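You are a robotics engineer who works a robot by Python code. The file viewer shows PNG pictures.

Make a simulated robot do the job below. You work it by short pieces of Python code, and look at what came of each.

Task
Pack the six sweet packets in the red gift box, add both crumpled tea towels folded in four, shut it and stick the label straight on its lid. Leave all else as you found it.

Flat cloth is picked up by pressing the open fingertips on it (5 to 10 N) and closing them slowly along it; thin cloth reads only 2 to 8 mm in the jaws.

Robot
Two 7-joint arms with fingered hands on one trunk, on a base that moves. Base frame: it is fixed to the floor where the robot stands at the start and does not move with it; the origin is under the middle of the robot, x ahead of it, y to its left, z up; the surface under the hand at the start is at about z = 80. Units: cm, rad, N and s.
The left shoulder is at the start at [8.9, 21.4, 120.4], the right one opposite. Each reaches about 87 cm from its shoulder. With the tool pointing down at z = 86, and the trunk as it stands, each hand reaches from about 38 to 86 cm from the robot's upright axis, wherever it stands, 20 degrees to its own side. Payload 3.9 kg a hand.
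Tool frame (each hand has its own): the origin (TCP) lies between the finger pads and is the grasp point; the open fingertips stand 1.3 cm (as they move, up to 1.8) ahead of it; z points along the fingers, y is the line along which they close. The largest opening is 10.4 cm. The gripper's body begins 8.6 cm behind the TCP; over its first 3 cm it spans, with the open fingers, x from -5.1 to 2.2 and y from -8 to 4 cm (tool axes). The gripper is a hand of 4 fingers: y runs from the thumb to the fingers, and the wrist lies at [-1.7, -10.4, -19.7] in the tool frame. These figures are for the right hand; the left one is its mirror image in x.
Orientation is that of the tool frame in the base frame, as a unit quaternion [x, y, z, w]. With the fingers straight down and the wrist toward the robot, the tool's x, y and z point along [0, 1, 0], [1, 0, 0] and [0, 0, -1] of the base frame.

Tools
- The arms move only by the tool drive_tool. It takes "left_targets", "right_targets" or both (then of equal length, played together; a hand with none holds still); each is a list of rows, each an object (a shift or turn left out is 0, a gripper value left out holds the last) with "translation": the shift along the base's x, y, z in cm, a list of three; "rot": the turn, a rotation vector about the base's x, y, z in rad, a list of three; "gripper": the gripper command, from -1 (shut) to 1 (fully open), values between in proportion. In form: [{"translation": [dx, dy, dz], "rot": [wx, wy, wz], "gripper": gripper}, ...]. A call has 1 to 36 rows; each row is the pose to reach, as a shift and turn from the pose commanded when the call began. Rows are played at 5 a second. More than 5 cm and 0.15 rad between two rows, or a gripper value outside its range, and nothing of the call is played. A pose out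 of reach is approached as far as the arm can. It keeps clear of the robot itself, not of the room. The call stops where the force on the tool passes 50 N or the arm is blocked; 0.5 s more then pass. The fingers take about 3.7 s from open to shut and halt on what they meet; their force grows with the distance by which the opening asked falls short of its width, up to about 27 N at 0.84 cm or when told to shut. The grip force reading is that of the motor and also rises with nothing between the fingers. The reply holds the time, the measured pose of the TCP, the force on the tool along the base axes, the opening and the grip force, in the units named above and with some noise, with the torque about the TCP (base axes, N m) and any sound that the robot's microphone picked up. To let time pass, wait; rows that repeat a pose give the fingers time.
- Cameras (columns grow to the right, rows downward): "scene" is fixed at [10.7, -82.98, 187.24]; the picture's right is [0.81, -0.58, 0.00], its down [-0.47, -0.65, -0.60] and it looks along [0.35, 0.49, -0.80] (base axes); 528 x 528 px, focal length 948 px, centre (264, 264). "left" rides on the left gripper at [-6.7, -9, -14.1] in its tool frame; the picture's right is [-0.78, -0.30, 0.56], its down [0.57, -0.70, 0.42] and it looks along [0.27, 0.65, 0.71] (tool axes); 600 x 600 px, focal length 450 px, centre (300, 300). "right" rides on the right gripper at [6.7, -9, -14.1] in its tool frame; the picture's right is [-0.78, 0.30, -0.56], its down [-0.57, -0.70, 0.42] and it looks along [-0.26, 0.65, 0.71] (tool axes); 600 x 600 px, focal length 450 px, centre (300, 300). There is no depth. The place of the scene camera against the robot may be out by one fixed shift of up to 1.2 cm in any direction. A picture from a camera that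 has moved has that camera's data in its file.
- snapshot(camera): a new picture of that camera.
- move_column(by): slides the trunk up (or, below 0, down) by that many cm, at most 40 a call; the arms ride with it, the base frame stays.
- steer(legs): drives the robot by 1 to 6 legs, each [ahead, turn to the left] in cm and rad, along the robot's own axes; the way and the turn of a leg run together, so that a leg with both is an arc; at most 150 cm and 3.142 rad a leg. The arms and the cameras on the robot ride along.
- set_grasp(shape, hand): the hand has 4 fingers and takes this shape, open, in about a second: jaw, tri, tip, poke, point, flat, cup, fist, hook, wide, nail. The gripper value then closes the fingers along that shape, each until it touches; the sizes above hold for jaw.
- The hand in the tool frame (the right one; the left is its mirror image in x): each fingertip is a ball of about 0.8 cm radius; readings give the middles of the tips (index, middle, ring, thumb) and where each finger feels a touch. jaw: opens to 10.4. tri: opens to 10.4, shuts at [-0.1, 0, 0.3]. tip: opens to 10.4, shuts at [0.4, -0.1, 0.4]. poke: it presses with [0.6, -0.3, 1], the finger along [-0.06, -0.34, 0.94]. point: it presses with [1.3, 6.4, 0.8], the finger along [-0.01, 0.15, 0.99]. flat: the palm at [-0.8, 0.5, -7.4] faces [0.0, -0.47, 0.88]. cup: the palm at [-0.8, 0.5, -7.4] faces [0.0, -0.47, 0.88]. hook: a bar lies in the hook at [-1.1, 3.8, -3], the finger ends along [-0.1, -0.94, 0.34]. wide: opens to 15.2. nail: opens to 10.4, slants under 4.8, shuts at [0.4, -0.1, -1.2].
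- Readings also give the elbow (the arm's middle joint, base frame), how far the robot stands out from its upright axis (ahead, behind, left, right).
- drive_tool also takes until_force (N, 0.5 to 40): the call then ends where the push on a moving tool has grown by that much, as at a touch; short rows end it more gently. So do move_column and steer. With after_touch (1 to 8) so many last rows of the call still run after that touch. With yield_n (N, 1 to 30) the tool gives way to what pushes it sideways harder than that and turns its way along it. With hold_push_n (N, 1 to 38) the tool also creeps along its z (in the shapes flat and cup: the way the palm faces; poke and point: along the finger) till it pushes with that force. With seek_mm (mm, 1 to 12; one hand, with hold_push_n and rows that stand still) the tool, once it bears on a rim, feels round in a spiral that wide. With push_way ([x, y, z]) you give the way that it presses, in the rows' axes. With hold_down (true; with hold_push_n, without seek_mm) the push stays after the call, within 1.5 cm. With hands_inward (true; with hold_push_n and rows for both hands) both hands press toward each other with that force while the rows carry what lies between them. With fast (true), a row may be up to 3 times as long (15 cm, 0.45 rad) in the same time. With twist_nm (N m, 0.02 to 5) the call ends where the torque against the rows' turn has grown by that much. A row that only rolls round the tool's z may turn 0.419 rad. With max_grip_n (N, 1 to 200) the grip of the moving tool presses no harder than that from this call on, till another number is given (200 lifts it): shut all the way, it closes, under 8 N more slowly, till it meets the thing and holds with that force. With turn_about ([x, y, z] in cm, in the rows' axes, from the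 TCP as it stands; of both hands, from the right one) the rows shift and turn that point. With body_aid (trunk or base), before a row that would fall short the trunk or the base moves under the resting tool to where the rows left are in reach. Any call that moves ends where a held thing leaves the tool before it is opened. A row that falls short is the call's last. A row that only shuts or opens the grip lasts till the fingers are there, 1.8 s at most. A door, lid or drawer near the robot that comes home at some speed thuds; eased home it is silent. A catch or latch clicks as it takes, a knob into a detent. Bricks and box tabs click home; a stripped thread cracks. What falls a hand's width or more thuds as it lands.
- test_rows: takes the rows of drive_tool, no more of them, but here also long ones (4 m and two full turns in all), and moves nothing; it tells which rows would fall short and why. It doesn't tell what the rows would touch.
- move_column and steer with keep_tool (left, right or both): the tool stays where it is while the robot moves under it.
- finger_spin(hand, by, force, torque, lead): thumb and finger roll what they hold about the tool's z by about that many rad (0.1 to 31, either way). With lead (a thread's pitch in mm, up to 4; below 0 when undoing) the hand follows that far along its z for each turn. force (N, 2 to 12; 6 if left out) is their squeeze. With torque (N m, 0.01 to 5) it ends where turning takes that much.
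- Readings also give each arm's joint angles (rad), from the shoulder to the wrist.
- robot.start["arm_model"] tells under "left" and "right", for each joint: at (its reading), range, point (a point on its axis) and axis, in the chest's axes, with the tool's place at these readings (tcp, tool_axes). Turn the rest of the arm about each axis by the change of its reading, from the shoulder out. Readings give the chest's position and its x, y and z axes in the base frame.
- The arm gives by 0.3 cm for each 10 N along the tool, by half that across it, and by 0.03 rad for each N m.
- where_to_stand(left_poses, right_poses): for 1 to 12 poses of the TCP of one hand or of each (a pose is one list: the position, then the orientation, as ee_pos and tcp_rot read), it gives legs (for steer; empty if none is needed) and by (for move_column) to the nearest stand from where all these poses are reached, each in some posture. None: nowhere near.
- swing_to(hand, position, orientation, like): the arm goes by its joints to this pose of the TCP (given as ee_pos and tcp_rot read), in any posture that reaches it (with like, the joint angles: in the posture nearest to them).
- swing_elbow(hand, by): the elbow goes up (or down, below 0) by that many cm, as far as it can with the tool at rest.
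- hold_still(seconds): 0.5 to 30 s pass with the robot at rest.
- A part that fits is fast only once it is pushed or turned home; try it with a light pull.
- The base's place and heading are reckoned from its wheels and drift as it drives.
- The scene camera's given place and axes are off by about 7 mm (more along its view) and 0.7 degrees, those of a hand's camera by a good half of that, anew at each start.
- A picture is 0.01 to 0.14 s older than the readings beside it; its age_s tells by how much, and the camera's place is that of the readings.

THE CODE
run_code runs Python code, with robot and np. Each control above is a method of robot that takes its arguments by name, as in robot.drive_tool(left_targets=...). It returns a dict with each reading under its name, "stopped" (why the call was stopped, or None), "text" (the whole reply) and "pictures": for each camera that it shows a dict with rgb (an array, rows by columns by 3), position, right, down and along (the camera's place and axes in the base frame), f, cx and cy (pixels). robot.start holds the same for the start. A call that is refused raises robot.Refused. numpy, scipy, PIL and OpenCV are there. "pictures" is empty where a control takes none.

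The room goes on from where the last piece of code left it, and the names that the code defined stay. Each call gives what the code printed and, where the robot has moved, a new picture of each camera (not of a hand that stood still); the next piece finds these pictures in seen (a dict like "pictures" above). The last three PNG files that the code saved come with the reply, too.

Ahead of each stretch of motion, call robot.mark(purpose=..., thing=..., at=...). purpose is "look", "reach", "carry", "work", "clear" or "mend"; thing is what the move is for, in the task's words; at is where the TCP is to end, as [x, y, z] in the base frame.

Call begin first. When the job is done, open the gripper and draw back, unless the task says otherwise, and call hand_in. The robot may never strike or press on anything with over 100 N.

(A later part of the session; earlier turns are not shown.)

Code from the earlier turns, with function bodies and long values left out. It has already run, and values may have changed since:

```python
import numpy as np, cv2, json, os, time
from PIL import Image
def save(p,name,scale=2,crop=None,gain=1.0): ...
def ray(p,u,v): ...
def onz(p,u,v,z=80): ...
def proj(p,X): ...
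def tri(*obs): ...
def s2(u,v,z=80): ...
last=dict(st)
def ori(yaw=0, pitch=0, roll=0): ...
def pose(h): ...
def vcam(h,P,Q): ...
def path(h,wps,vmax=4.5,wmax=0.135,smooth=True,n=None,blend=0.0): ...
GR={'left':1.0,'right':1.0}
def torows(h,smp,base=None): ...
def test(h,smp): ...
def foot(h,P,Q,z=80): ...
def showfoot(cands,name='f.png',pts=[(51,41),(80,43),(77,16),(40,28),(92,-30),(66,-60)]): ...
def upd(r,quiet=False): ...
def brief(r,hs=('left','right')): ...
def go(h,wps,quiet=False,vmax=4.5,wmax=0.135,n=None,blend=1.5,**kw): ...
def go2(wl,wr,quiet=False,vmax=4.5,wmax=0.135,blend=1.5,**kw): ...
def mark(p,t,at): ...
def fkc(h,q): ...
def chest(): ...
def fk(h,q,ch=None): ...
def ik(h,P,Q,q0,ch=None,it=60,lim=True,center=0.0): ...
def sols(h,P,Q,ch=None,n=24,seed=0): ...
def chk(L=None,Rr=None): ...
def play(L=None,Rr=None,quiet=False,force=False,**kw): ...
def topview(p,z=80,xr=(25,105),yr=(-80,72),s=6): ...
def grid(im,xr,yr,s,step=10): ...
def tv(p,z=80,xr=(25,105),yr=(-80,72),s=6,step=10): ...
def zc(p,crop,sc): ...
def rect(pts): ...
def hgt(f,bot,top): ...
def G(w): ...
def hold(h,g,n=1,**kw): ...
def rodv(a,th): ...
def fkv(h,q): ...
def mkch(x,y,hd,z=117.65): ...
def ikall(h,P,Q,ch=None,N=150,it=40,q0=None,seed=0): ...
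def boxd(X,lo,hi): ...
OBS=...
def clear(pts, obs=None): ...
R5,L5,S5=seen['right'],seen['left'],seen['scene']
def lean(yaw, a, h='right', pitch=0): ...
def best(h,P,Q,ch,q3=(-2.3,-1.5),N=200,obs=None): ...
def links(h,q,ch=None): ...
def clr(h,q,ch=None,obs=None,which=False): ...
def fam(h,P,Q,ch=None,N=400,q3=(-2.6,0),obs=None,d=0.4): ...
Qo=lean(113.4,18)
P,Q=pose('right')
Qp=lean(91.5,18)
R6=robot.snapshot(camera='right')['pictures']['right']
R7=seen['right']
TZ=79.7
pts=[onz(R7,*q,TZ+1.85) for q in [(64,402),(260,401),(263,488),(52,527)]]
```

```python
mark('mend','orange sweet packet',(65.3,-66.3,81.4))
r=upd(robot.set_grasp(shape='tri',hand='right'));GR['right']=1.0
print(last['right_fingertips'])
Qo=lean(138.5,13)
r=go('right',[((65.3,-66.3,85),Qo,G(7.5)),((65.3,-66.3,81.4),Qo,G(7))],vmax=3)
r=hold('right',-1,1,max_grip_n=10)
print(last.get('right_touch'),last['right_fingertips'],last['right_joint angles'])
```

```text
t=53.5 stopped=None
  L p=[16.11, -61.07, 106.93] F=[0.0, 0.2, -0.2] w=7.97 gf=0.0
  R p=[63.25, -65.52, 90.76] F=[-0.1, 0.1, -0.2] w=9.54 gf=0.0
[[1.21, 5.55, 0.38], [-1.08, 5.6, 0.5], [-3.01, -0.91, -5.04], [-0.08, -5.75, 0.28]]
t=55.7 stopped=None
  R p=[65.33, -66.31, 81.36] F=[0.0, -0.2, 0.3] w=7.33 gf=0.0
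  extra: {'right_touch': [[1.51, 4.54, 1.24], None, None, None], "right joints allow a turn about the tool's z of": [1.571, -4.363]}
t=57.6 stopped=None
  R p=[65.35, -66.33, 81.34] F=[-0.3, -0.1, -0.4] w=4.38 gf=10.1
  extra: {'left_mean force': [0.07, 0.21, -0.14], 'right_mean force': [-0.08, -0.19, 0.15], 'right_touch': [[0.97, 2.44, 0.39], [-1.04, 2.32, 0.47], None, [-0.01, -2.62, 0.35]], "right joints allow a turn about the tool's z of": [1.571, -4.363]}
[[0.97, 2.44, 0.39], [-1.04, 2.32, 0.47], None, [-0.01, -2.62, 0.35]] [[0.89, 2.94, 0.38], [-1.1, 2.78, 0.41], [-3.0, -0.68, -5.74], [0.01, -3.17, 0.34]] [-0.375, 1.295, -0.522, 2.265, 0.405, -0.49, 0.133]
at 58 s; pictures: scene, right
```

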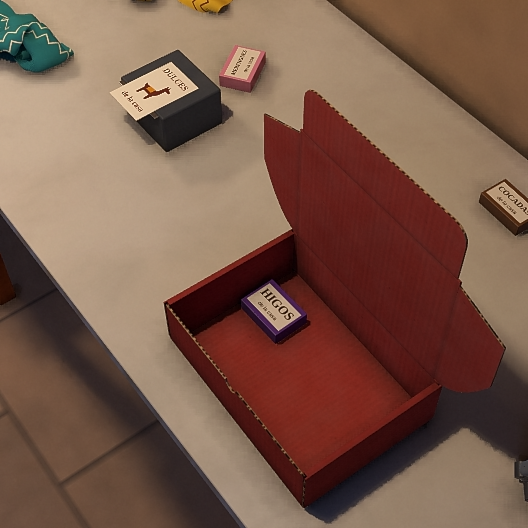

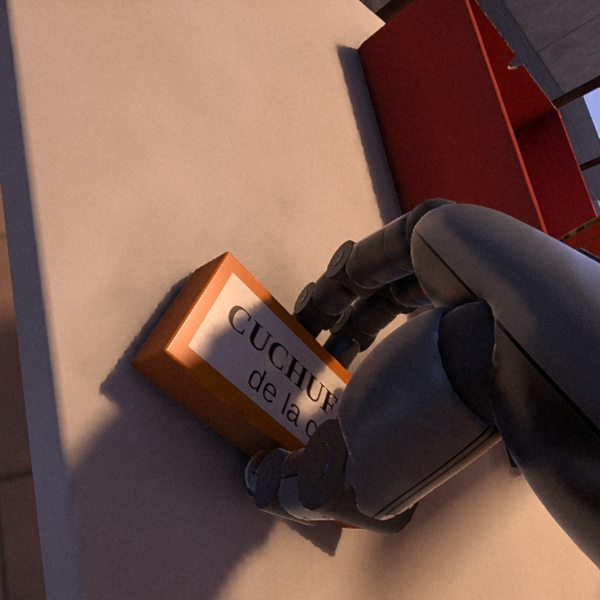

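```python
mark('carry','orange sweet packet',(46,-39,81.7))
Qp=lean(91,13)
r=go('right',[((65.3,-66.3,84),Qo),((57,-64.5,89),lean(120,13)),((49,-59,92),lean(102,13)),((46.3,-48,92),Qp)],blend=1.5,vmax=3.8)
print(last.get('right_touch'),last['right_joint angles'],last['right_elbow'],clr('right',last['right_joint angles'],which=True))
R6=robot.snapshot(camera='right')['pictures']['right']
Image.fromarray(np.hstack([tv(R6,80.1,(32,64),(-54,-16),20,2),tv(R6,87.6,(32,64),(-54,-16),20,2)])).save('t.png')
for z in (92,81.8):
    q,m,pts=ikall('right',(46.3,-39,z),Qp,q0=last['right_joint angles']);print(q,clr('right',q,which=True))
```

```text
t=60.2 stopped=None
  R p=[46.33, -48.01, 92.11] F=[-0.3, -0.1, -1.0] w=4.35 gf=10.2
  extra: {'right_touch': [[0.89, 2.27, 0.42], [-1.11, 2.28, 0.41], None, [0.0, -2.6, 0.25]], "right joints allow a turn about the tool's z of": [1.222, -4.014]}
[[0.89, 2.27, 0.42], [-1.11, 2.28, 0.41], None, [0.0, -2.6, 0.25]] [0.478, 0.367, -0.773, 1.822, -0.023, -1.599, 0.803] [67.59, -81.61, 101.2] (array([10.29]), array(['flaps4'], dtype=object))
[[ 0.69  0.3  -0.73  1.46  0.08 -1.44  0.76]] (array([6.59]), array(['flaps2'], dtype=object))
[[ 0.63  0.26 -0.83  1.23  0.01 -1.2   0.86]] (array([5.15]), array(['box4'], dtype=object))
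at 60 s; pictures: scene, right, t.png
```

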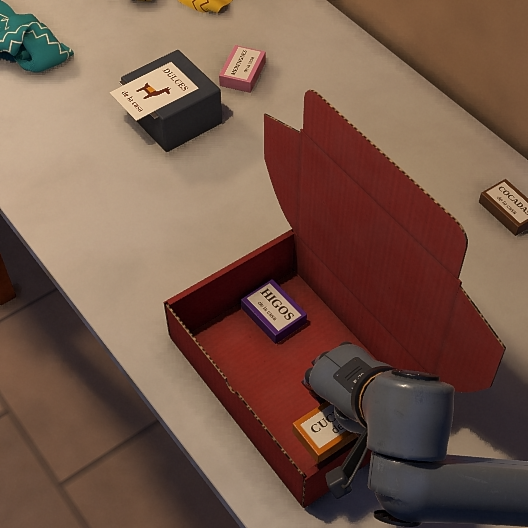

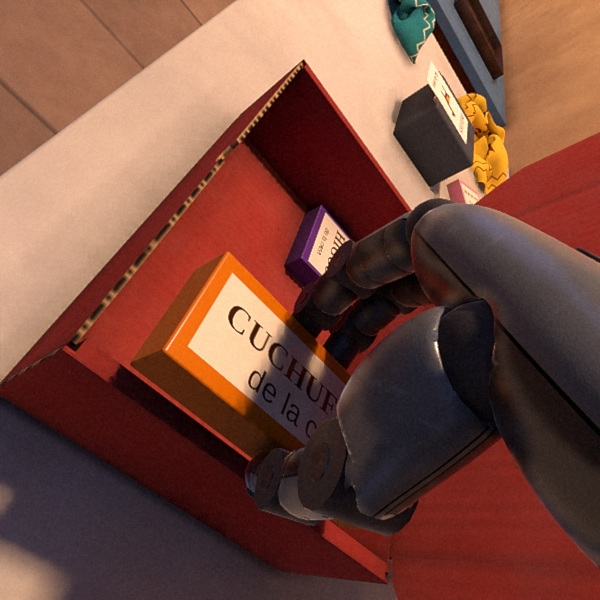

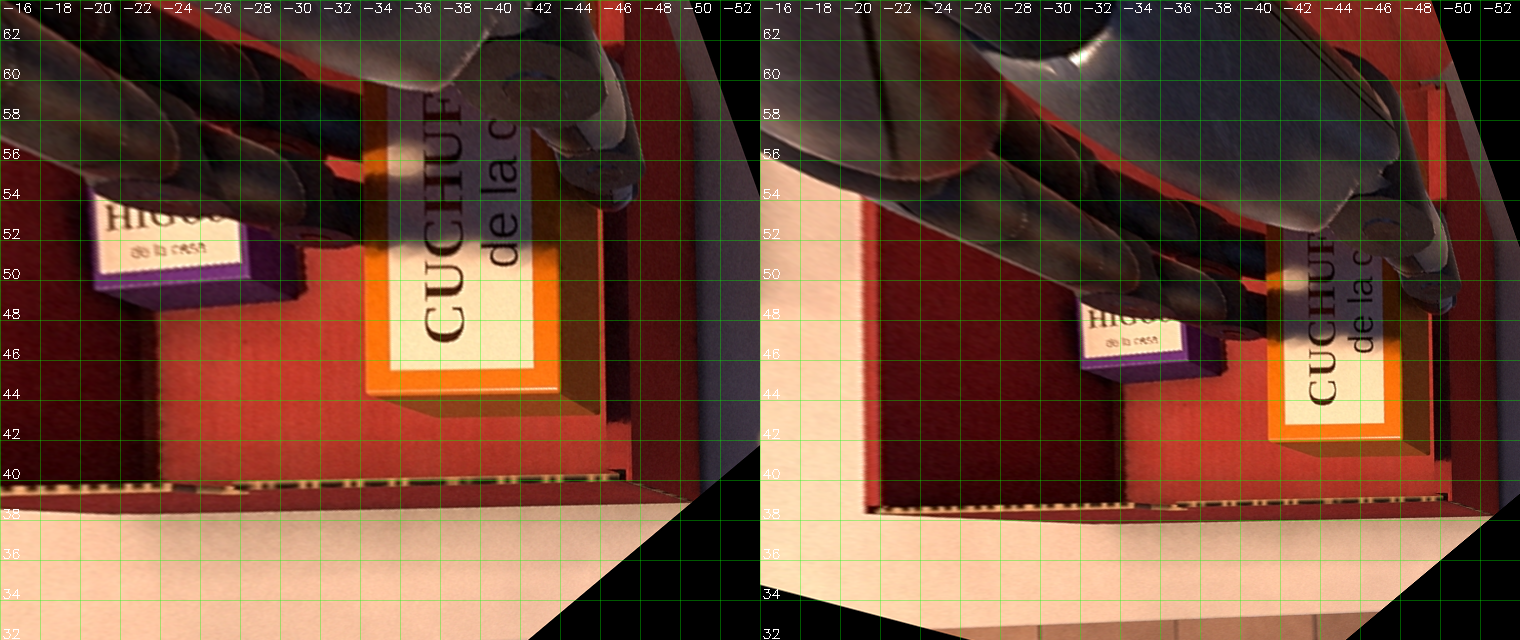

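```python
save(S5,'s.png',4,(150,215,460,520),1.6)
f=zc(S5,(150,215),4)
```

```text
at 60 s; pictures: s.png
```

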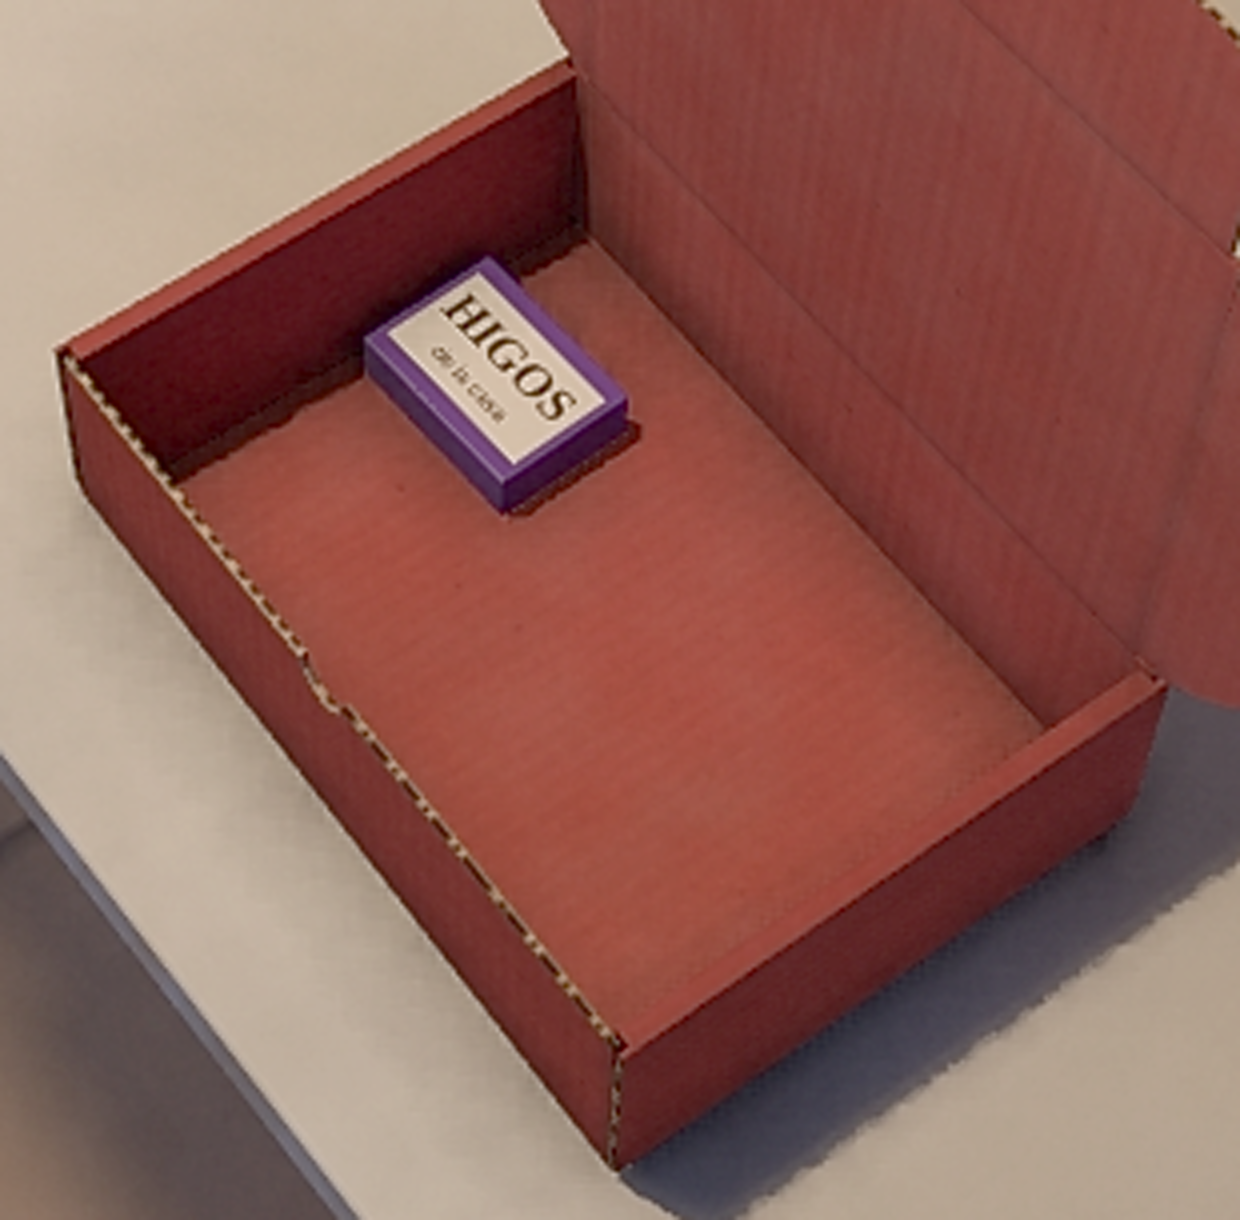

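```python
print('h',hgt(f,(617,1172),(622,1055)),hgt(f,(80,485),(58,352)),hgt(f,(1133,812),(1168,688)))
print('bottom',[f(*q,80) for q in [(617,1172),(80,485),(1133,812)]])
for z in (87.6,):
    print('top outer',[f(*q,z) for q in [(622,1055),(58,352),(570,60),(1168,688)]])
    print('top inner',[f(*q,z) for q in [(612,1040),(75,360),(577,75),(1142,670)]])
print('floor',[f(*q,80.35) for q in [(588,236),(168,464),(1045,728)]])
print('purple',[f(*q,82.4) for q in [(488,257),(364,338),(505,480),(628,398)]])
```

```text
h (np.float64(8.249999999999531), np.float64(0.13832120893616984)) (np.float64(7.849999999999554), np.float64(0.07479116734974689)) (np.float64(7.799999999999557), np.float64(0.0724788415306836))
bottom [array([ 40.36, -49.64,  80.  ]), array([ 40.25, -19.94,  80.  ]), array([ 60.75, -49.6 ,  80.  ])]
top outer [array([ 40.45, -49.33,  87.6 ]), array([ 40.26, -19.75,  87.6 ]), array([ 60.67, -19.63,  87.6 ]), array([ 60.83, -49.46,  87.6 ])]
top inner [array([ 40.49, -48.81,  87.6 ]), array([ 40.54, -20.33,  87.6 ]), array([ 60.48, -20.29,  87.6 ]), array([ 60.61, -48.55,  87.6 ])]
floor [array([ 60.1 , -21.75,  80.35]), array([ 43.  , -21.16,  80.35]), array([ 60.3 , -45.83,  80.35])]
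purple [array([ 55.84, -21.65,  82.4 ]), array([ 50.48, -21.95,  82.4 ]), array([ 51.01, -29.28,  82.4 ]), array([ 56.24, -29.05,  82.4 ])]
at 60 s; pictures: none, as the robot has not moved
```

```python
def place(h,P,Q,zt,w_open,shift=(0,0,0)):
    r=go(h,[((P[0],P[1],zt-0.5),Q)],vmax=0.7,until_force=2.5)
    P1,Q1=pose(h);sh=np.array(shift,float)
    r=play(**{('L' if h=='left' else 'Rr'):[(P1+sh*0.6,Q1,G(w_open)),(P1+sh,Q1,G(w_open)),(P1+sh+[0,0,0.1],Q1,G(w_open))]})
r=go('right',[((46.3,-40,91),Qp),((46.3,-39.6,87),Qp),((46.3,-39.6,82.6),Qp)],blend=1,vmax=3.8)
place('right',(46.3,-39.6),Qp,81.7,5.8)
mark('clear','orange sweet packet',(48,-50,92))
r=go('right',[((46.4,-39.6,85),Qp),((46.6,-41,90.5),Qp),((48,-54,92),lean(98,13),G(7))],blend=1)
```

```text
t=61.8 stopped=None
  R p=[46.23, -39.57, 82.47] F=[0.1, 0.5, -1.1] w=4.35 gf=9.5
  extra: {'right_touch': [[1.0, 2.29, 0.44], [-1.1, 2.15, 0.39], None, [0.1, -2.6, 0.33]], "right joints allow a turn about the tool's z of": [1.047, -1.745]}
t=63.2 stopped=stopped in row 3 (right hand): the force on the tool changed by as much as was asked; the commanded pose now lies on the row's line, as far along as the tool got
  R p=[46.27, -39.58, 81.49] F=[-0.1, 0.1, -0.9] w=4.35 gf=10.0
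  extra: {'right_touch': [[0.94, 2.35, 0.41], [-1.11, 2.17, 0.39], None, [-0.01, -2.62, 0.24]], "right joints allow a turn about the tool's z of": [1.047, -1.571], 'stopped in row 3 (right hand)': "the force on the tool changed by as much as was asked; the commanded pose now lies on the row's line, as far along as the tool got"}
t=64.8 stopped=None
  R p=[46.28, -39.57, 81.51] F=[-0.4, 0.0, -0.2] w=5.73 gf=0.0
  extra: {"right joints allow a turn about the tool's z of": [1.047, -1.571]}
t=66.6 stopped=None
  R p=[48.07, -54.03, 92.08] F=[-0.2, 0.1, -0.1] w=6.78 gf=0.1
  extra: {"right joints allow a turn about the tool's z of": [1.047, -4.189]}
at 67 s; pictures: scene, right
```

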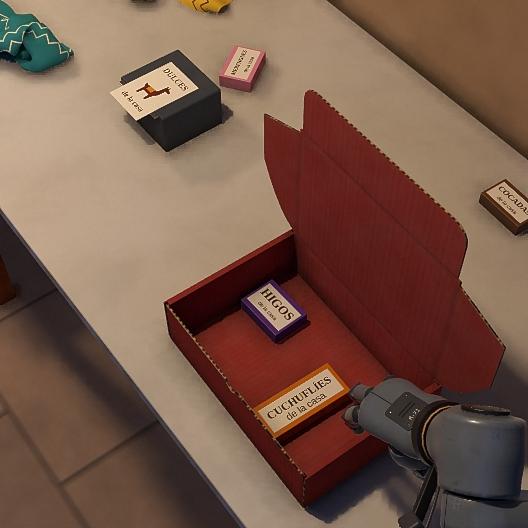

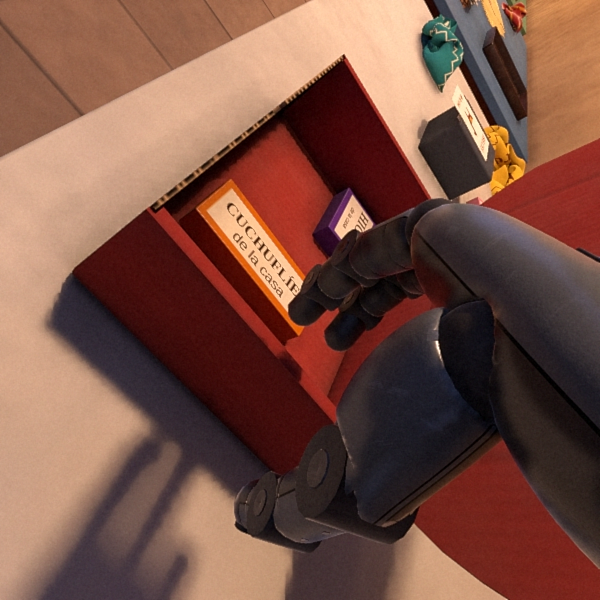

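```python
def handpts(h,P,Q,w=7.0):
    sx=1 if h=='right' else -1
    sp=[(x,y,z,2.1) for x in (-3,0.2) for y in (-3,2) for z in (-8.5,-11)]
    sp+=[(x,min(w/2+3.3,6.4),-3.2,1.1) for x in (1.3,-1.1,-3.6)]+[(x,w/2+0.8,0.4,0.8) for x in (1.1,-1.1)]
    sp+=[(0,-(w/2+1.9 if w<7 else 5.6),-3,1.2),(0,-w/2-0.8,0.3,0.8),(6.7,-9,-14.1,2.3),(-1.5,-5,-14,3.8)]
    sp=np.array(sp,float);sp[:,0]*=sx
    return np.array(P)+Q.apply(sp[:,:3]),sp[:,3]
def sim(h,s,obs=None,skip=('table',),ch=None,q0=None):
    q=np.array(q0 if q0 is not None else last[h+'_joint angles']);res=[];obs=obs or OBS
    for i,(p,Q,g) in enumerate(s):
        qq,m,pts=ikall(h,p,Q,ch,q0=q,it=15)
        if len(qq): q=qq[0]
        c,nm=clr(h,q,ch,obs,True);X,rad=handpts(h,p,Q,(g+1)*5.2)
        d={k:(boxd(X,*v)-rad).min() for k,v in obs.items() if k not in skip};k=min(d,key=d.get)
        res.append((i,len(qq),c[0],nm[0],d[k],k))
    a=min(res,key=lambda x:x[2]);b=min(res,key=lambda x:x[4])
    print('sim: n=%d ikfail=%d arm %.1f (%s row %d) hand %.1f (%s row %d) qend=%s'%(len(s),sum(1-x[1] for x in res),a[2],a[3],a[0],b[4],b[5],b[0],q))
    return a[2],b[4]
mark('reach','green sweet packet',(71.6,-38,81.3))
Qg=lean(177,13)
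w=[((54,-64.5,89.5),lean(105,13)),((65,-64.5,89.5),lean(115,13)),((73,-54,91),lean(145,13)),((72,-40,91),Qg,G(6.8))]
s=path('right',w,blend=1.5);a,b=sim('right',s);print(test('right',s))
if a>2 and b>1.5:
    r=play(Rr=s)
    R8=robot.snapshot(camera='right')['pictures']['right']
    Image.fromarray(tv(R8,81.7,(58,84),(-52,-26),30,2)).save('t.png')
```

```text
sim: n=15 ikfail=0 arm 6.3 (wall0 row 8) hand 0.5 (flaps row 3) qend=[ 0.76  0.97 -0.62  1.17  1.78 -1.25 -1.51]
every row is in reach
right fingertips at the last pose, as now bent (base frame): [[67.7, -40.8, 90.3], [67.7, -38.6, 90.8], [72.7, -38.3, 96.9], [76.2, -40.2, 90.7]]
at 67 s; pictures: scene
```

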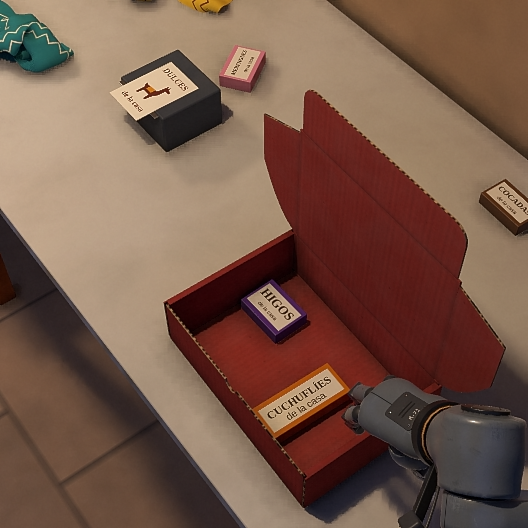

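```python
w=[((54,-66,88.5),lean(108,13)),((65,-66,88),lean(120,13)),((73,-55,90),lean(148,13)),((72,-40,91),Qg,G(6.8))]
s=path('right',w,blend=1.2);a,b=sim('right',s);print(test('right',s))
if a>2 and b>1.5:
    r=play(Rr=s)
    R8=robot.snapshot(camera='right')['pictures']['right']
    Image.fromarray(tv(R8,81.7,(58,84),(-52,-26),30,2)).save('t.png')
    print(last['right_joint angles'])
```

```text
sim: n=14 ikfail=0 arm 6.1 (wall0 row 7) hand 1.9 (flaps row 4) qend=[ 0.8   1.01 -0.71  1.17  1.86 -1.21 -1.53]
every row is in reach
right fingertips at the last pose, as now bent (base frame): [[67.7, -40.8, 90.3], [67.7, -38.6, 90.8], [72.7, -38.3, 96.9], [76.2, -40.2, 90.7]]
t=69.9 stopped=None
  R p=[71.85, -40.0, 90.97] F=[-0.2, -0.3, 0.3] w=6.78 gf=0.0
  extra: {"right joints allow a turn about the tool's z of": [4.538, -1.047]}
[0.77, 0.977, -0.637, 1.164, 1.791, -1.246, -1.517]
at 70 s; pictures: scene, right, t.png
```

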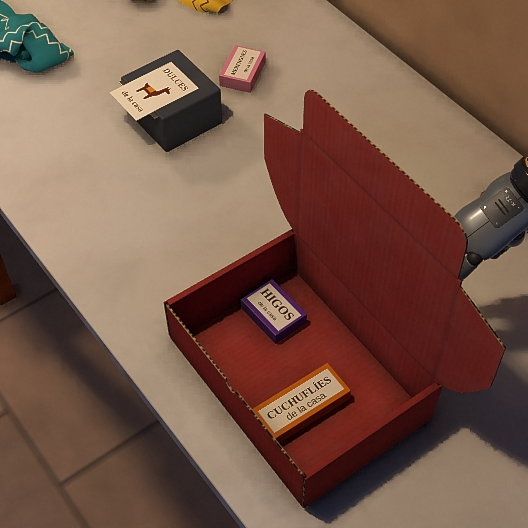

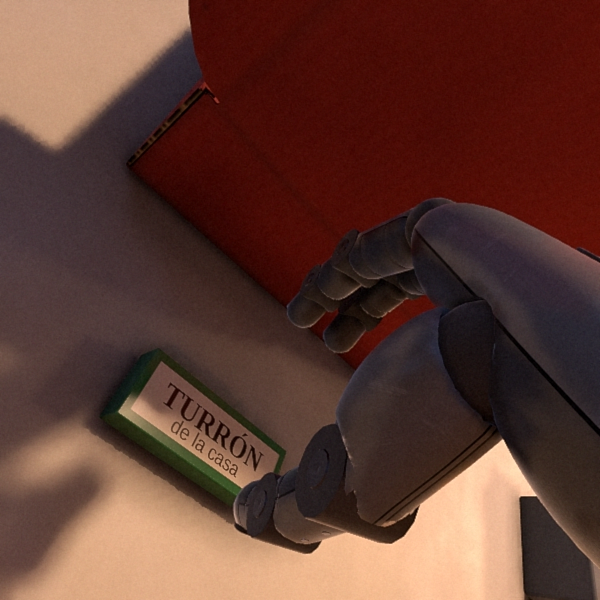

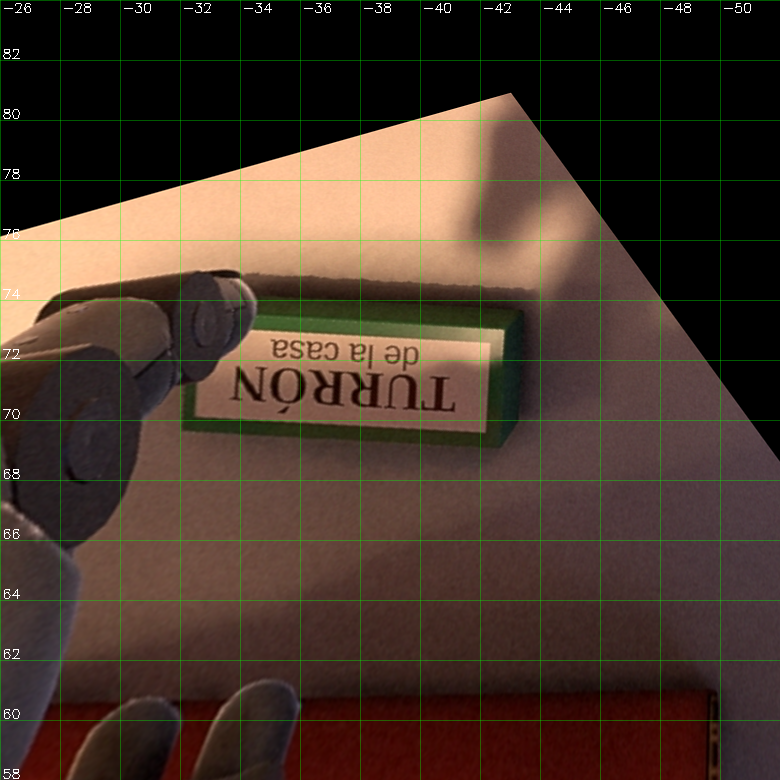

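```python
r=go('right',[((71.4,-36.6,85),Qg,G(6.2)),((71.4,-36.6,81.35),Qg,G(6.2))],vmax=3.2)
r=hold('right',-1,1,max_grip_n=10)
print(last.get('right_touch'))
assert 3.4<last['right_gripper_width']<4.4
mark('carry','green sweet packet',(54,-44.4,81.6))
w=[((71.6,-37.5,85),Qg),((73,-55,87.5),lean(148,13)),((65,-66,87.5),lean(120,13)),((54,-66,88.5),lean(105,13)),((49.5,-58,91.5),lean(95,13)),((50.5,-48,91.5),Qp)]
s=path('right',w,blend=1.2,vmax=4.0);a,b=sim('right',s);print(test('right',s))
if a>2 and b>1.5:
    r=play(Rr=s)
    R8=robot.snapshot(camera='right')['pictures']['right']
    Image.fromarray(np.hstack([tv(R8,82.0,(32,64),(-54,-16),20,2),tv(R8,87.6,(32,64),(-54,-16),20,2)])).save('t.png')
    s=path('right',[((54,-44.5,90.5),Qp),((54,-44.4,82),Qp)]);sim('right',s,skip=('table','box'))
```

```text
Traceback (most recent call last):
  File "code38", line 2, in <module>
    r=go('right',[((71.4,-36.6,85),Qg,G(6.2)),((71.4,-36.6,81.35),Qg,G(6.2))],vmax=3.2)
  File "code6", line 37, in go
    return play(**{('L' if h=='left' else 'Rr'):s},quiet=quiet,**kw)
  File "code8", line 12, in play
    if not ok: raise RuntimeError('not played: '+t)
               ^^^^^^^^^^^^^^^^^^^^^^^^^^^^^^^^^^^^
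RuntimeError: not played: right hand would fall short: row 5 (row 5: the arm is stretched; short by 1.2 cm and 0.0 rad; the last pose is in reach with the trunk moved by -5.0 cm; with body_aid the robot looks for a place from which the rows are in reach)
right fingertips at the last pose, as now bent (base frame): [[67.2, -37.3, 80.7], [67.3, -35.2, 81.2], [72.3, -35.0, 87.3], [75.8, -36.8, 81.0]]
at 70 s; pictures: scene
```

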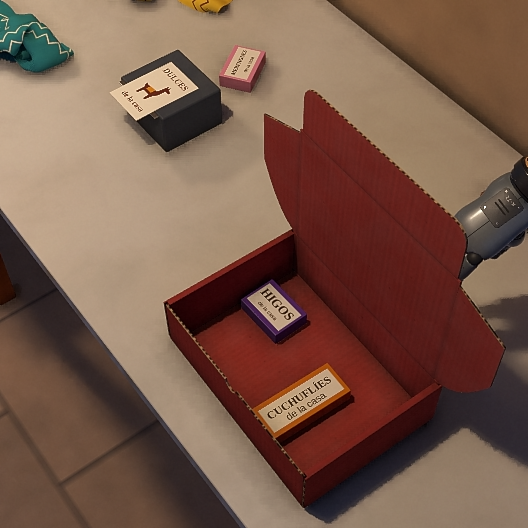

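```python
r=upd(robot.move_column(by=-7),True)
r=go('right',[((71.4,-36.7,83.5),Qg,G(6.2)),((71.4,-36.6,81.35),Qg,G(6.2))],vmax=2.5,blend=0.5)
r=hold('right',-1,1,max_grip_n=10)
print(last.get('right_touch'))
assert 3.4<last['right_gripper_width']<4.4
mark('carry','green sweet packet',(54,-44.4,81.6))
w=[((71.6,-37.5,85),Qg),((73,-55,87.5),lean(148,13)),((65,-66,87),lean(120,13)),((54,-66,88),lean(105,13)),((49.5,-58,91.5),lean(95,13)),((50.5,-48,91.5),Qp)]
s=path('right',w,blend=1.2,vmax=4.0);a,b=sim('right',s);print(test('right',s))
if a>2 and b>1.5:
    r=play(Rr=s)
    R8=robot.snapshot(camera='right')['pictures']['right']
    Image.fromarray(np.hstack([tv(R8,82.0,(32,64),(-54,-16),20,2),tv(R8,87.6,(32,64),(-54,-16),20,2)])).save('t.png')
    s=path('right',[((54,-44.5,90.5),Qp),((54,-44.4,82),Qp)]);sim('right',s,skip=('table','box'))
```

```text
t=72.5 stopped=None
  R p=[71.26, -36.62, 81.21] F=[0.1, 0.1, 0.2] w=6.08 gf=0.1
  extra: {"right joints allow a turn about the tool's z of": [0.873, -0.175]}
t=74.4 stopped=None
  R p=[71.3, -36.63, 81.23] F=[0.1, 0.1, 0.4] w=3.39 gf=10.0
  extra: {'left_mean force': [-0.01, 0.21, -0.1], 'right_mean force': [0.03, -0.09, 0.16], 'right_touch': [[0.93, 1.94, 0.42], [-1.07, 1.95, 0.29], None, [0.0, -2.25, 0.29]], "right joints allow a turn about the tool's z of": [0.873, -0.175]}
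[[0.93, 1.94, 0.42], [-1.07, 1.95, 0.29], None, [0.0, -2.25, 0.29]]
Traceback (most recent call last):
  File "code39", line 6, in <module>
    assert 3.4<last['right_gripper_width']<4.4
           ^^^^^^^^^^^^^^^^^^^^^^^^^^^^^^^^^^^
AssertionError
at 74 s; pictures: scene, right, left
```

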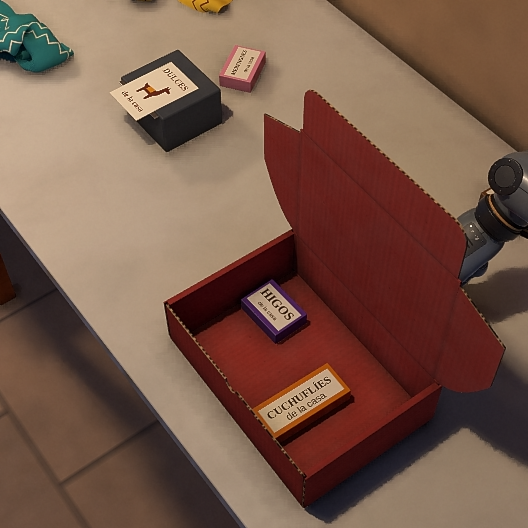

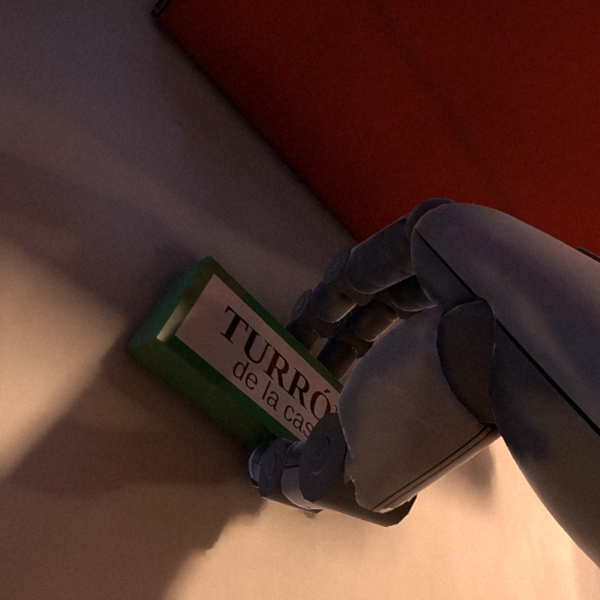

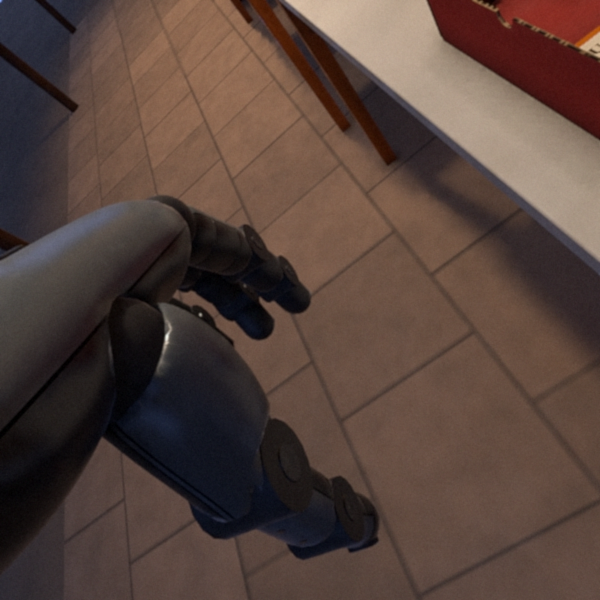

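```python
mark('carry','green sweet packet',(54,-44.4,81.6))
w=[((71.6,-37.5,85),Qg),((73,-55,87),lean(148,13)),((65,-66,86),lean(120,13)),((54,-66,87),lean(105,13)),((49.5,-58,91),lean(95,13)),((50.5,-48,91.5),Qp)]
s=path('right',w,blend=1.2,vmax=4.0);a,b=sim('right',s);print(test('right',s))
if a>2 and b>1.5:
    r=play(Rr=s)
    R8=robot.snapshot(camera='right')['pictures']['right']
    Image.fromarray(np.hstack([tv(R8,82.0,(32,64),(-54,-16),20,2),tv(R8,87.6,(32,64),(-54,-16),20,2)])).save('t.png')
    s=path('right',[((54,-44.5,90.5),Qp),((54,-44.4,82),Qp)]);sim('right',s,skip=('table','box'))
```

```text
sim: n=18 ikfail=4 arm 6.2 (flaps4 row 17) hand 2.3 (box row 16) qend=[ 0.66  0.7  -0.85  2.02  0.32 -1.67  0.96]
right hand would fall short: row 12, 13, 14, 15, 16, 17, 18 (row 12: joint 2, 4 at its end (1 is at the shoulder); short by 3.7 cm and 0.087 rad; another posture of the arm reaches the last pose; with body_aid the robot looks for a place from which the rows are in reach)
right fingertips at the last pose, as now bent (base frame): [[49.7, -45.5, 90.9], [51.6, -45.5, 91.3], [52.1, -48.6, 98.0], [50.6, -50.8, 91.2]]
Traceback (most recent call last):
  File "code40", line 6, in <module>
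    r=play(Rr=s)
  File "code8", line 12, in play
    if not ok: raise RuntimeError('not played: '+t)
               ^^^^^^^^^^^^^^^^^^^^^^^^^^^^^^^^^^^^
RuntimeError: not played: right hand would fall short: row 12, 13, 14, 15, 16, 17, 18 (row 12: joint 2, 4 at its end (1 is at the shoulder); short by 3.7 cm and 0.087 rad; another posture of the arm reaches the last pose; with body_aid the robot looks for a place from which the rows are in reach)
right fingertips at the last pose, as now bent (base frame): [[49.7, -45.5, 90.9], [51.6, -45.5, 91.3], [52.1, -48.6, 98.0], [50.6, -50.8, 91.2]]
at 74 s; pictures: scene
```

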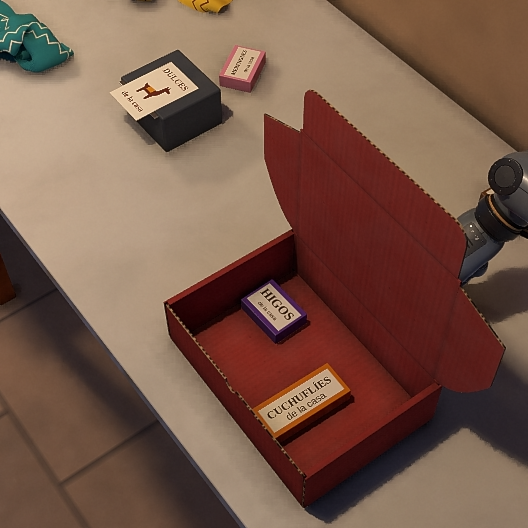

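```python
w=[((71.6,-37.5,85),Qg),((70,-57,86),lean(165,13)),((64,-64,86),lean(155,13)),((53,-64,86.5),lean(145,13)),((47,-60,90),lean(120,13)),((48,-53,91.5),lean(98,13)),((50.5,-47.5,91.5),Qp)]
s=path('right',w,blend=1.2,vmax=4.0);a,b=sim('right',s);ok,t=chk(Rr=s);print(t)
if ok and a>2 and b>1.5:
    r=play(Rr=s)
    R8=robot.snapshot(camera='right')['pictures']['right']
    Image.fromarray(np.hstack([tv(R8,82.0,(32,64),(-54,-16),20,2),tv(R8,87.6,(32,64),(-54,-16),20,2)])).save('t.png')
    s=path('right',[((54,-44.5,90.5),Qp),((54,-44.4,82),Qp)]);sim('right',s,skip=('table','box'))
```

```text
sim: n=20 ikfail=4 arm 6.2 (flaps4 row 19) hand 2.4 (box row 18) qend=[ 0.65  0.66 -0.81  1.99  0.29 -1.67  0.92]
every row is in reach
right fingertips at the last pose, as now bent (base frame): [[49.7, -45.0, 90.9], [51.6, -45.0, 91.3], [52.1, -48.1, 98.0], [50.6, -50.3, 91.2]]
t=79.7 stopped=None
  R p=[50.49, -47.49, 91.48] F=[-0.3, -0.1, -1.0] w=3.52 gf=10.3
  extra: {'right_touch': [[0.87, 1.89, 0.33], [-1.11, 1.87, 0.42], None, [0.06, -2.17, 0.3]], "right joints allow a turn about the tool's z of": [1.047, -4.014]}
sim: n=4 ikfail=0 arm 2.7 (flaps4 row 1) hand 1.4 (lid row 1) qend=[ 0.35  0.27 -0.5   1.7  -0.12 -1.41  0.52]
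at 80 s; pictures: scene, right, t.png
```

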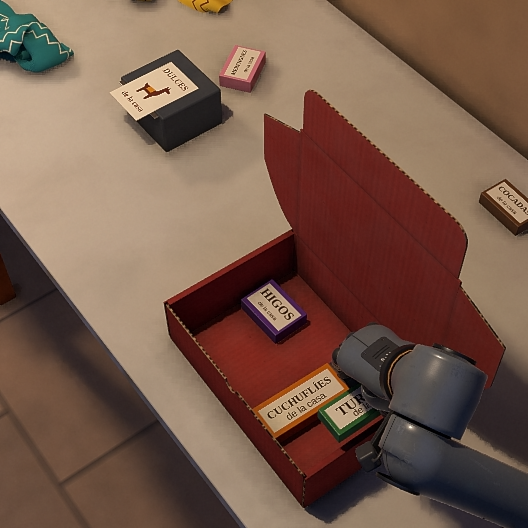

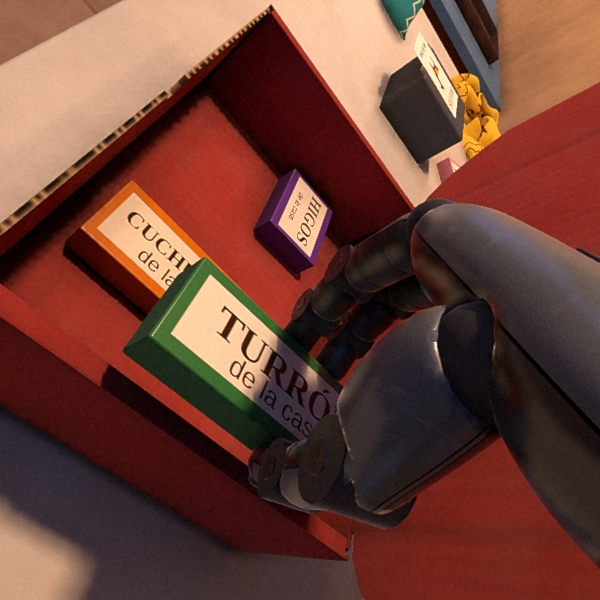

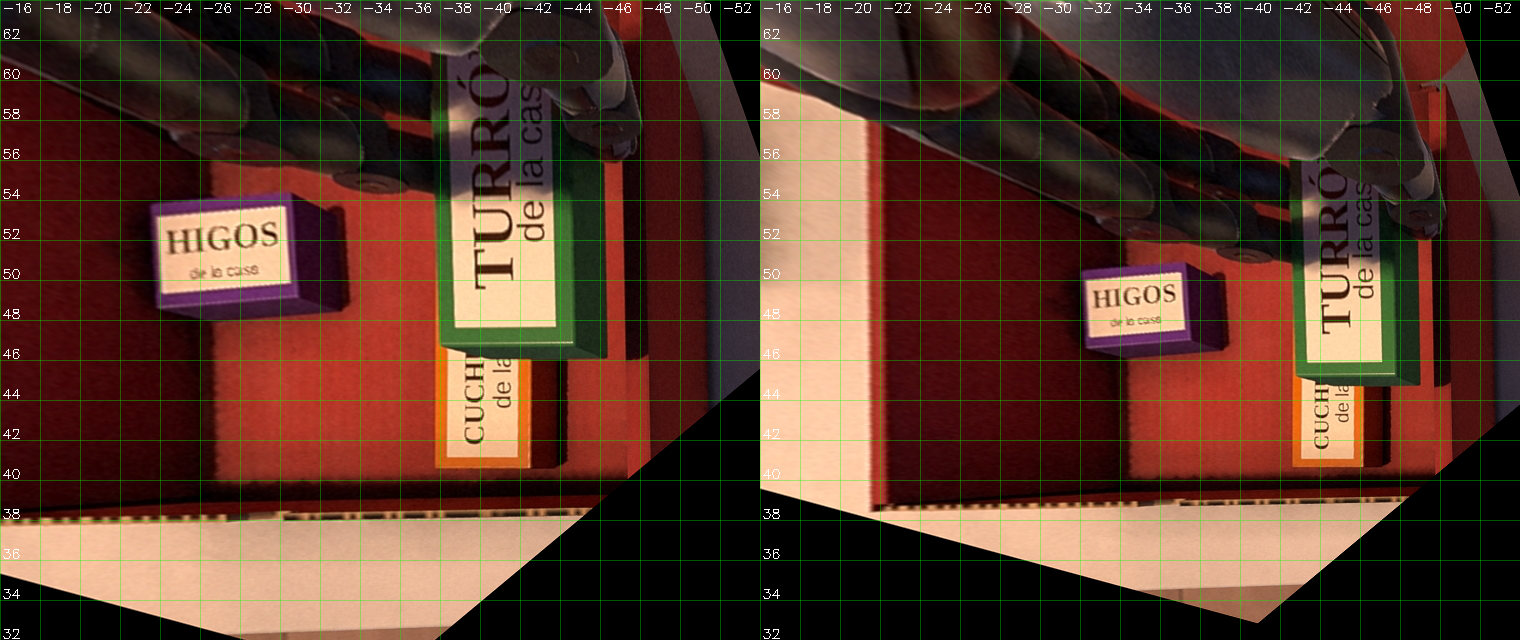

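```python
r=go('right',[((53.2,-44.6,90.6),Qp),((53.9,-44.15,87),Qp),((54.0,-44.15,82.6),Qp)],blend=0.8,vmax=3.3)
place('right',(54.0,-44.15),Qp,81.5,4.9,(0,0.35,0))
mark('clear','green sweet packet',(49,-53,91.5))
r=go('right',[((53.8,-43.7,85),Qp),((52.5,-43.9,90.3),Qp),((48,-53,91.5),lean(98,13),G(6))],blend=0.8)
```

```text
t=81.2 stopped=None
  R p=[54.1, -44.14, 82.59] F=[-0.2, 0.0, -0.5] w=3.55 gf=10.4
  extra: {'right_touch': [[0.88, 1.91, 0.38], [-1.09, 1.9, 0.46], None, [-0.01, -2.17, 0.27]], "right joints allow a turn about the tool's z of": [2.269, -2.618]}
t=82.6 stopped=stopped in row 4 (right hand): the force on the tool changed by as much as was asked; the commanded pose now lies on the row's line, as far along as the tool got
  R p=[53.97, -44.12, 81.81] F=[0.4, 0.1, -0.6] w=3.58 gf=9.5
  extra: {'right_touch': [[0.89, 1.95, 0.3], [-1.09, 1.93, 0.33], None, [-0.17, -2.16, 0.25]], "right joints allow a turn about the tool's z of": [2.269, -2.618], 'stopped in row 4 (right hand)': "the force on the tool changed by as much as was asked; the commanded pose now lies on the row's line, as far along as the tool got"}
t=83.8 stopped=None
  R p=[54.0, -43.75, 81.9] F=[-0.2, 0.1, 0.1] w=4.74 gf=0.1
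  extra: {"right joints allow a turn about the tool's z of": [2.094, -2.443]}
t=85.5 stopped=None
  R p=[47.95, -53.07, 91.52] F=[-0.1, 0.1, -0.1] w=5.89 gf=0.0
  extra: {"right joints allow a turn about the tool's z of": [0.873, -4.189]}
at 85 s; pictures: scene, right
```

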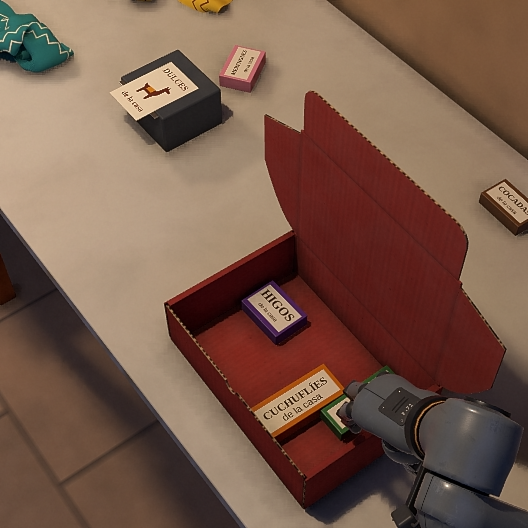

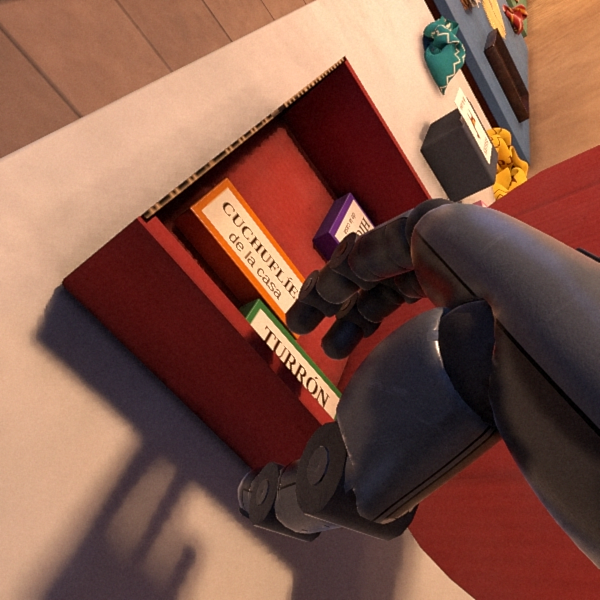

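```python
mark('reach','blue sweet packet',(95,-62.4,81.3))
Qb=lean(30,10,pitch=4)
w=[((47,-60,89),lean(75,13)),((52,-66,87),lean(50,13)),((68,-66,87),lean(35,13)),((82,-64,89),lean(30,10)),((91,-63.5,91),Qb)]
s=path('right',w,blend=1.5);a,b=sim('right',s);ok,t=chk(Rr=s);print(t)
```

```text
sim: n=17 ikfail=0 arm 6.8 (flaps3 row 12) hand 2.0 (box row 0) qend=[ 0.01  0.3   0.33  2.07 -0.32 -1.73  0.59]
every row is in reach
right fingertips at the last pose, as now bent (base frame): [[93.8, -60.8, 90.6], [94.9, -62.6, 91.0], [91.0, -65.7, 96.7], [87.8, -65.4, 90.4]]
at 85 s; pictures: scene
```

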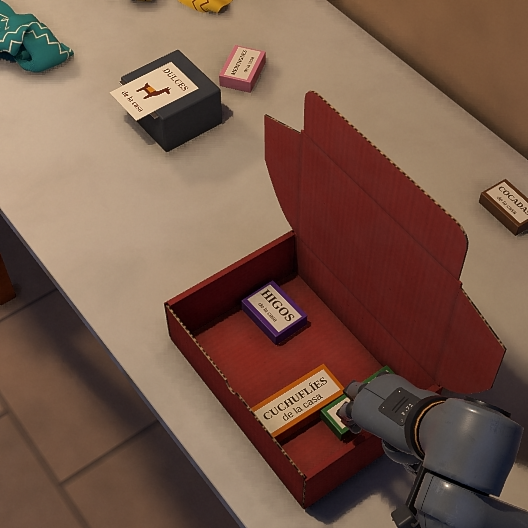

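```python
r=upd(robot.set_grasp(shape='tip',hand='right'),True);GR['right']=1.0
print(last['right_fingertips'])
w=[((47,-60,89),lean(75,13),G(8.5)),((52,-66,87),lean(50,13),G(7)),((68,-66,87),lean(35,13),G(6.5)),((82,-64,89),lean(30,10)),((91,-63.5,91),Qb)]
r=go('right',w)
print(last['right_fingertips'],last['right_elbow'])
R9=robot.snapshot(camera='right')['pictures']['right']
Image.fromarray(np.hstack([tv(R9,81.8,(82,108),(-76,-50),28,2),tv(R9,79.7,(82,108),(-76,-50),28,2)])).save('t.png')
```

```text
[[1.29, 5.74, 0.24], [-1.06, -0.33, -4.37], [-3.03, -0.69, -5.38], [-0.04, -5.96, 0.08]]
t=90.9 stopped=None
  R p=[90.99, -63.48, 90.95] F=[-0.3, -0.3, 0.1] w=6.69 gf=0.1
  extra: {"right joints allow a turn about the tool's z of": [2.967, -4.363]}
[[1.03, 3.95, 0.37], [-1.1, -0.33, -4.63], [-3.03, -0.69, -5.38], [0.05, -4.08, 0.24]] [70.4, -94.9, 90.39]
at 91 s; pictures: scene, right, t.png
```

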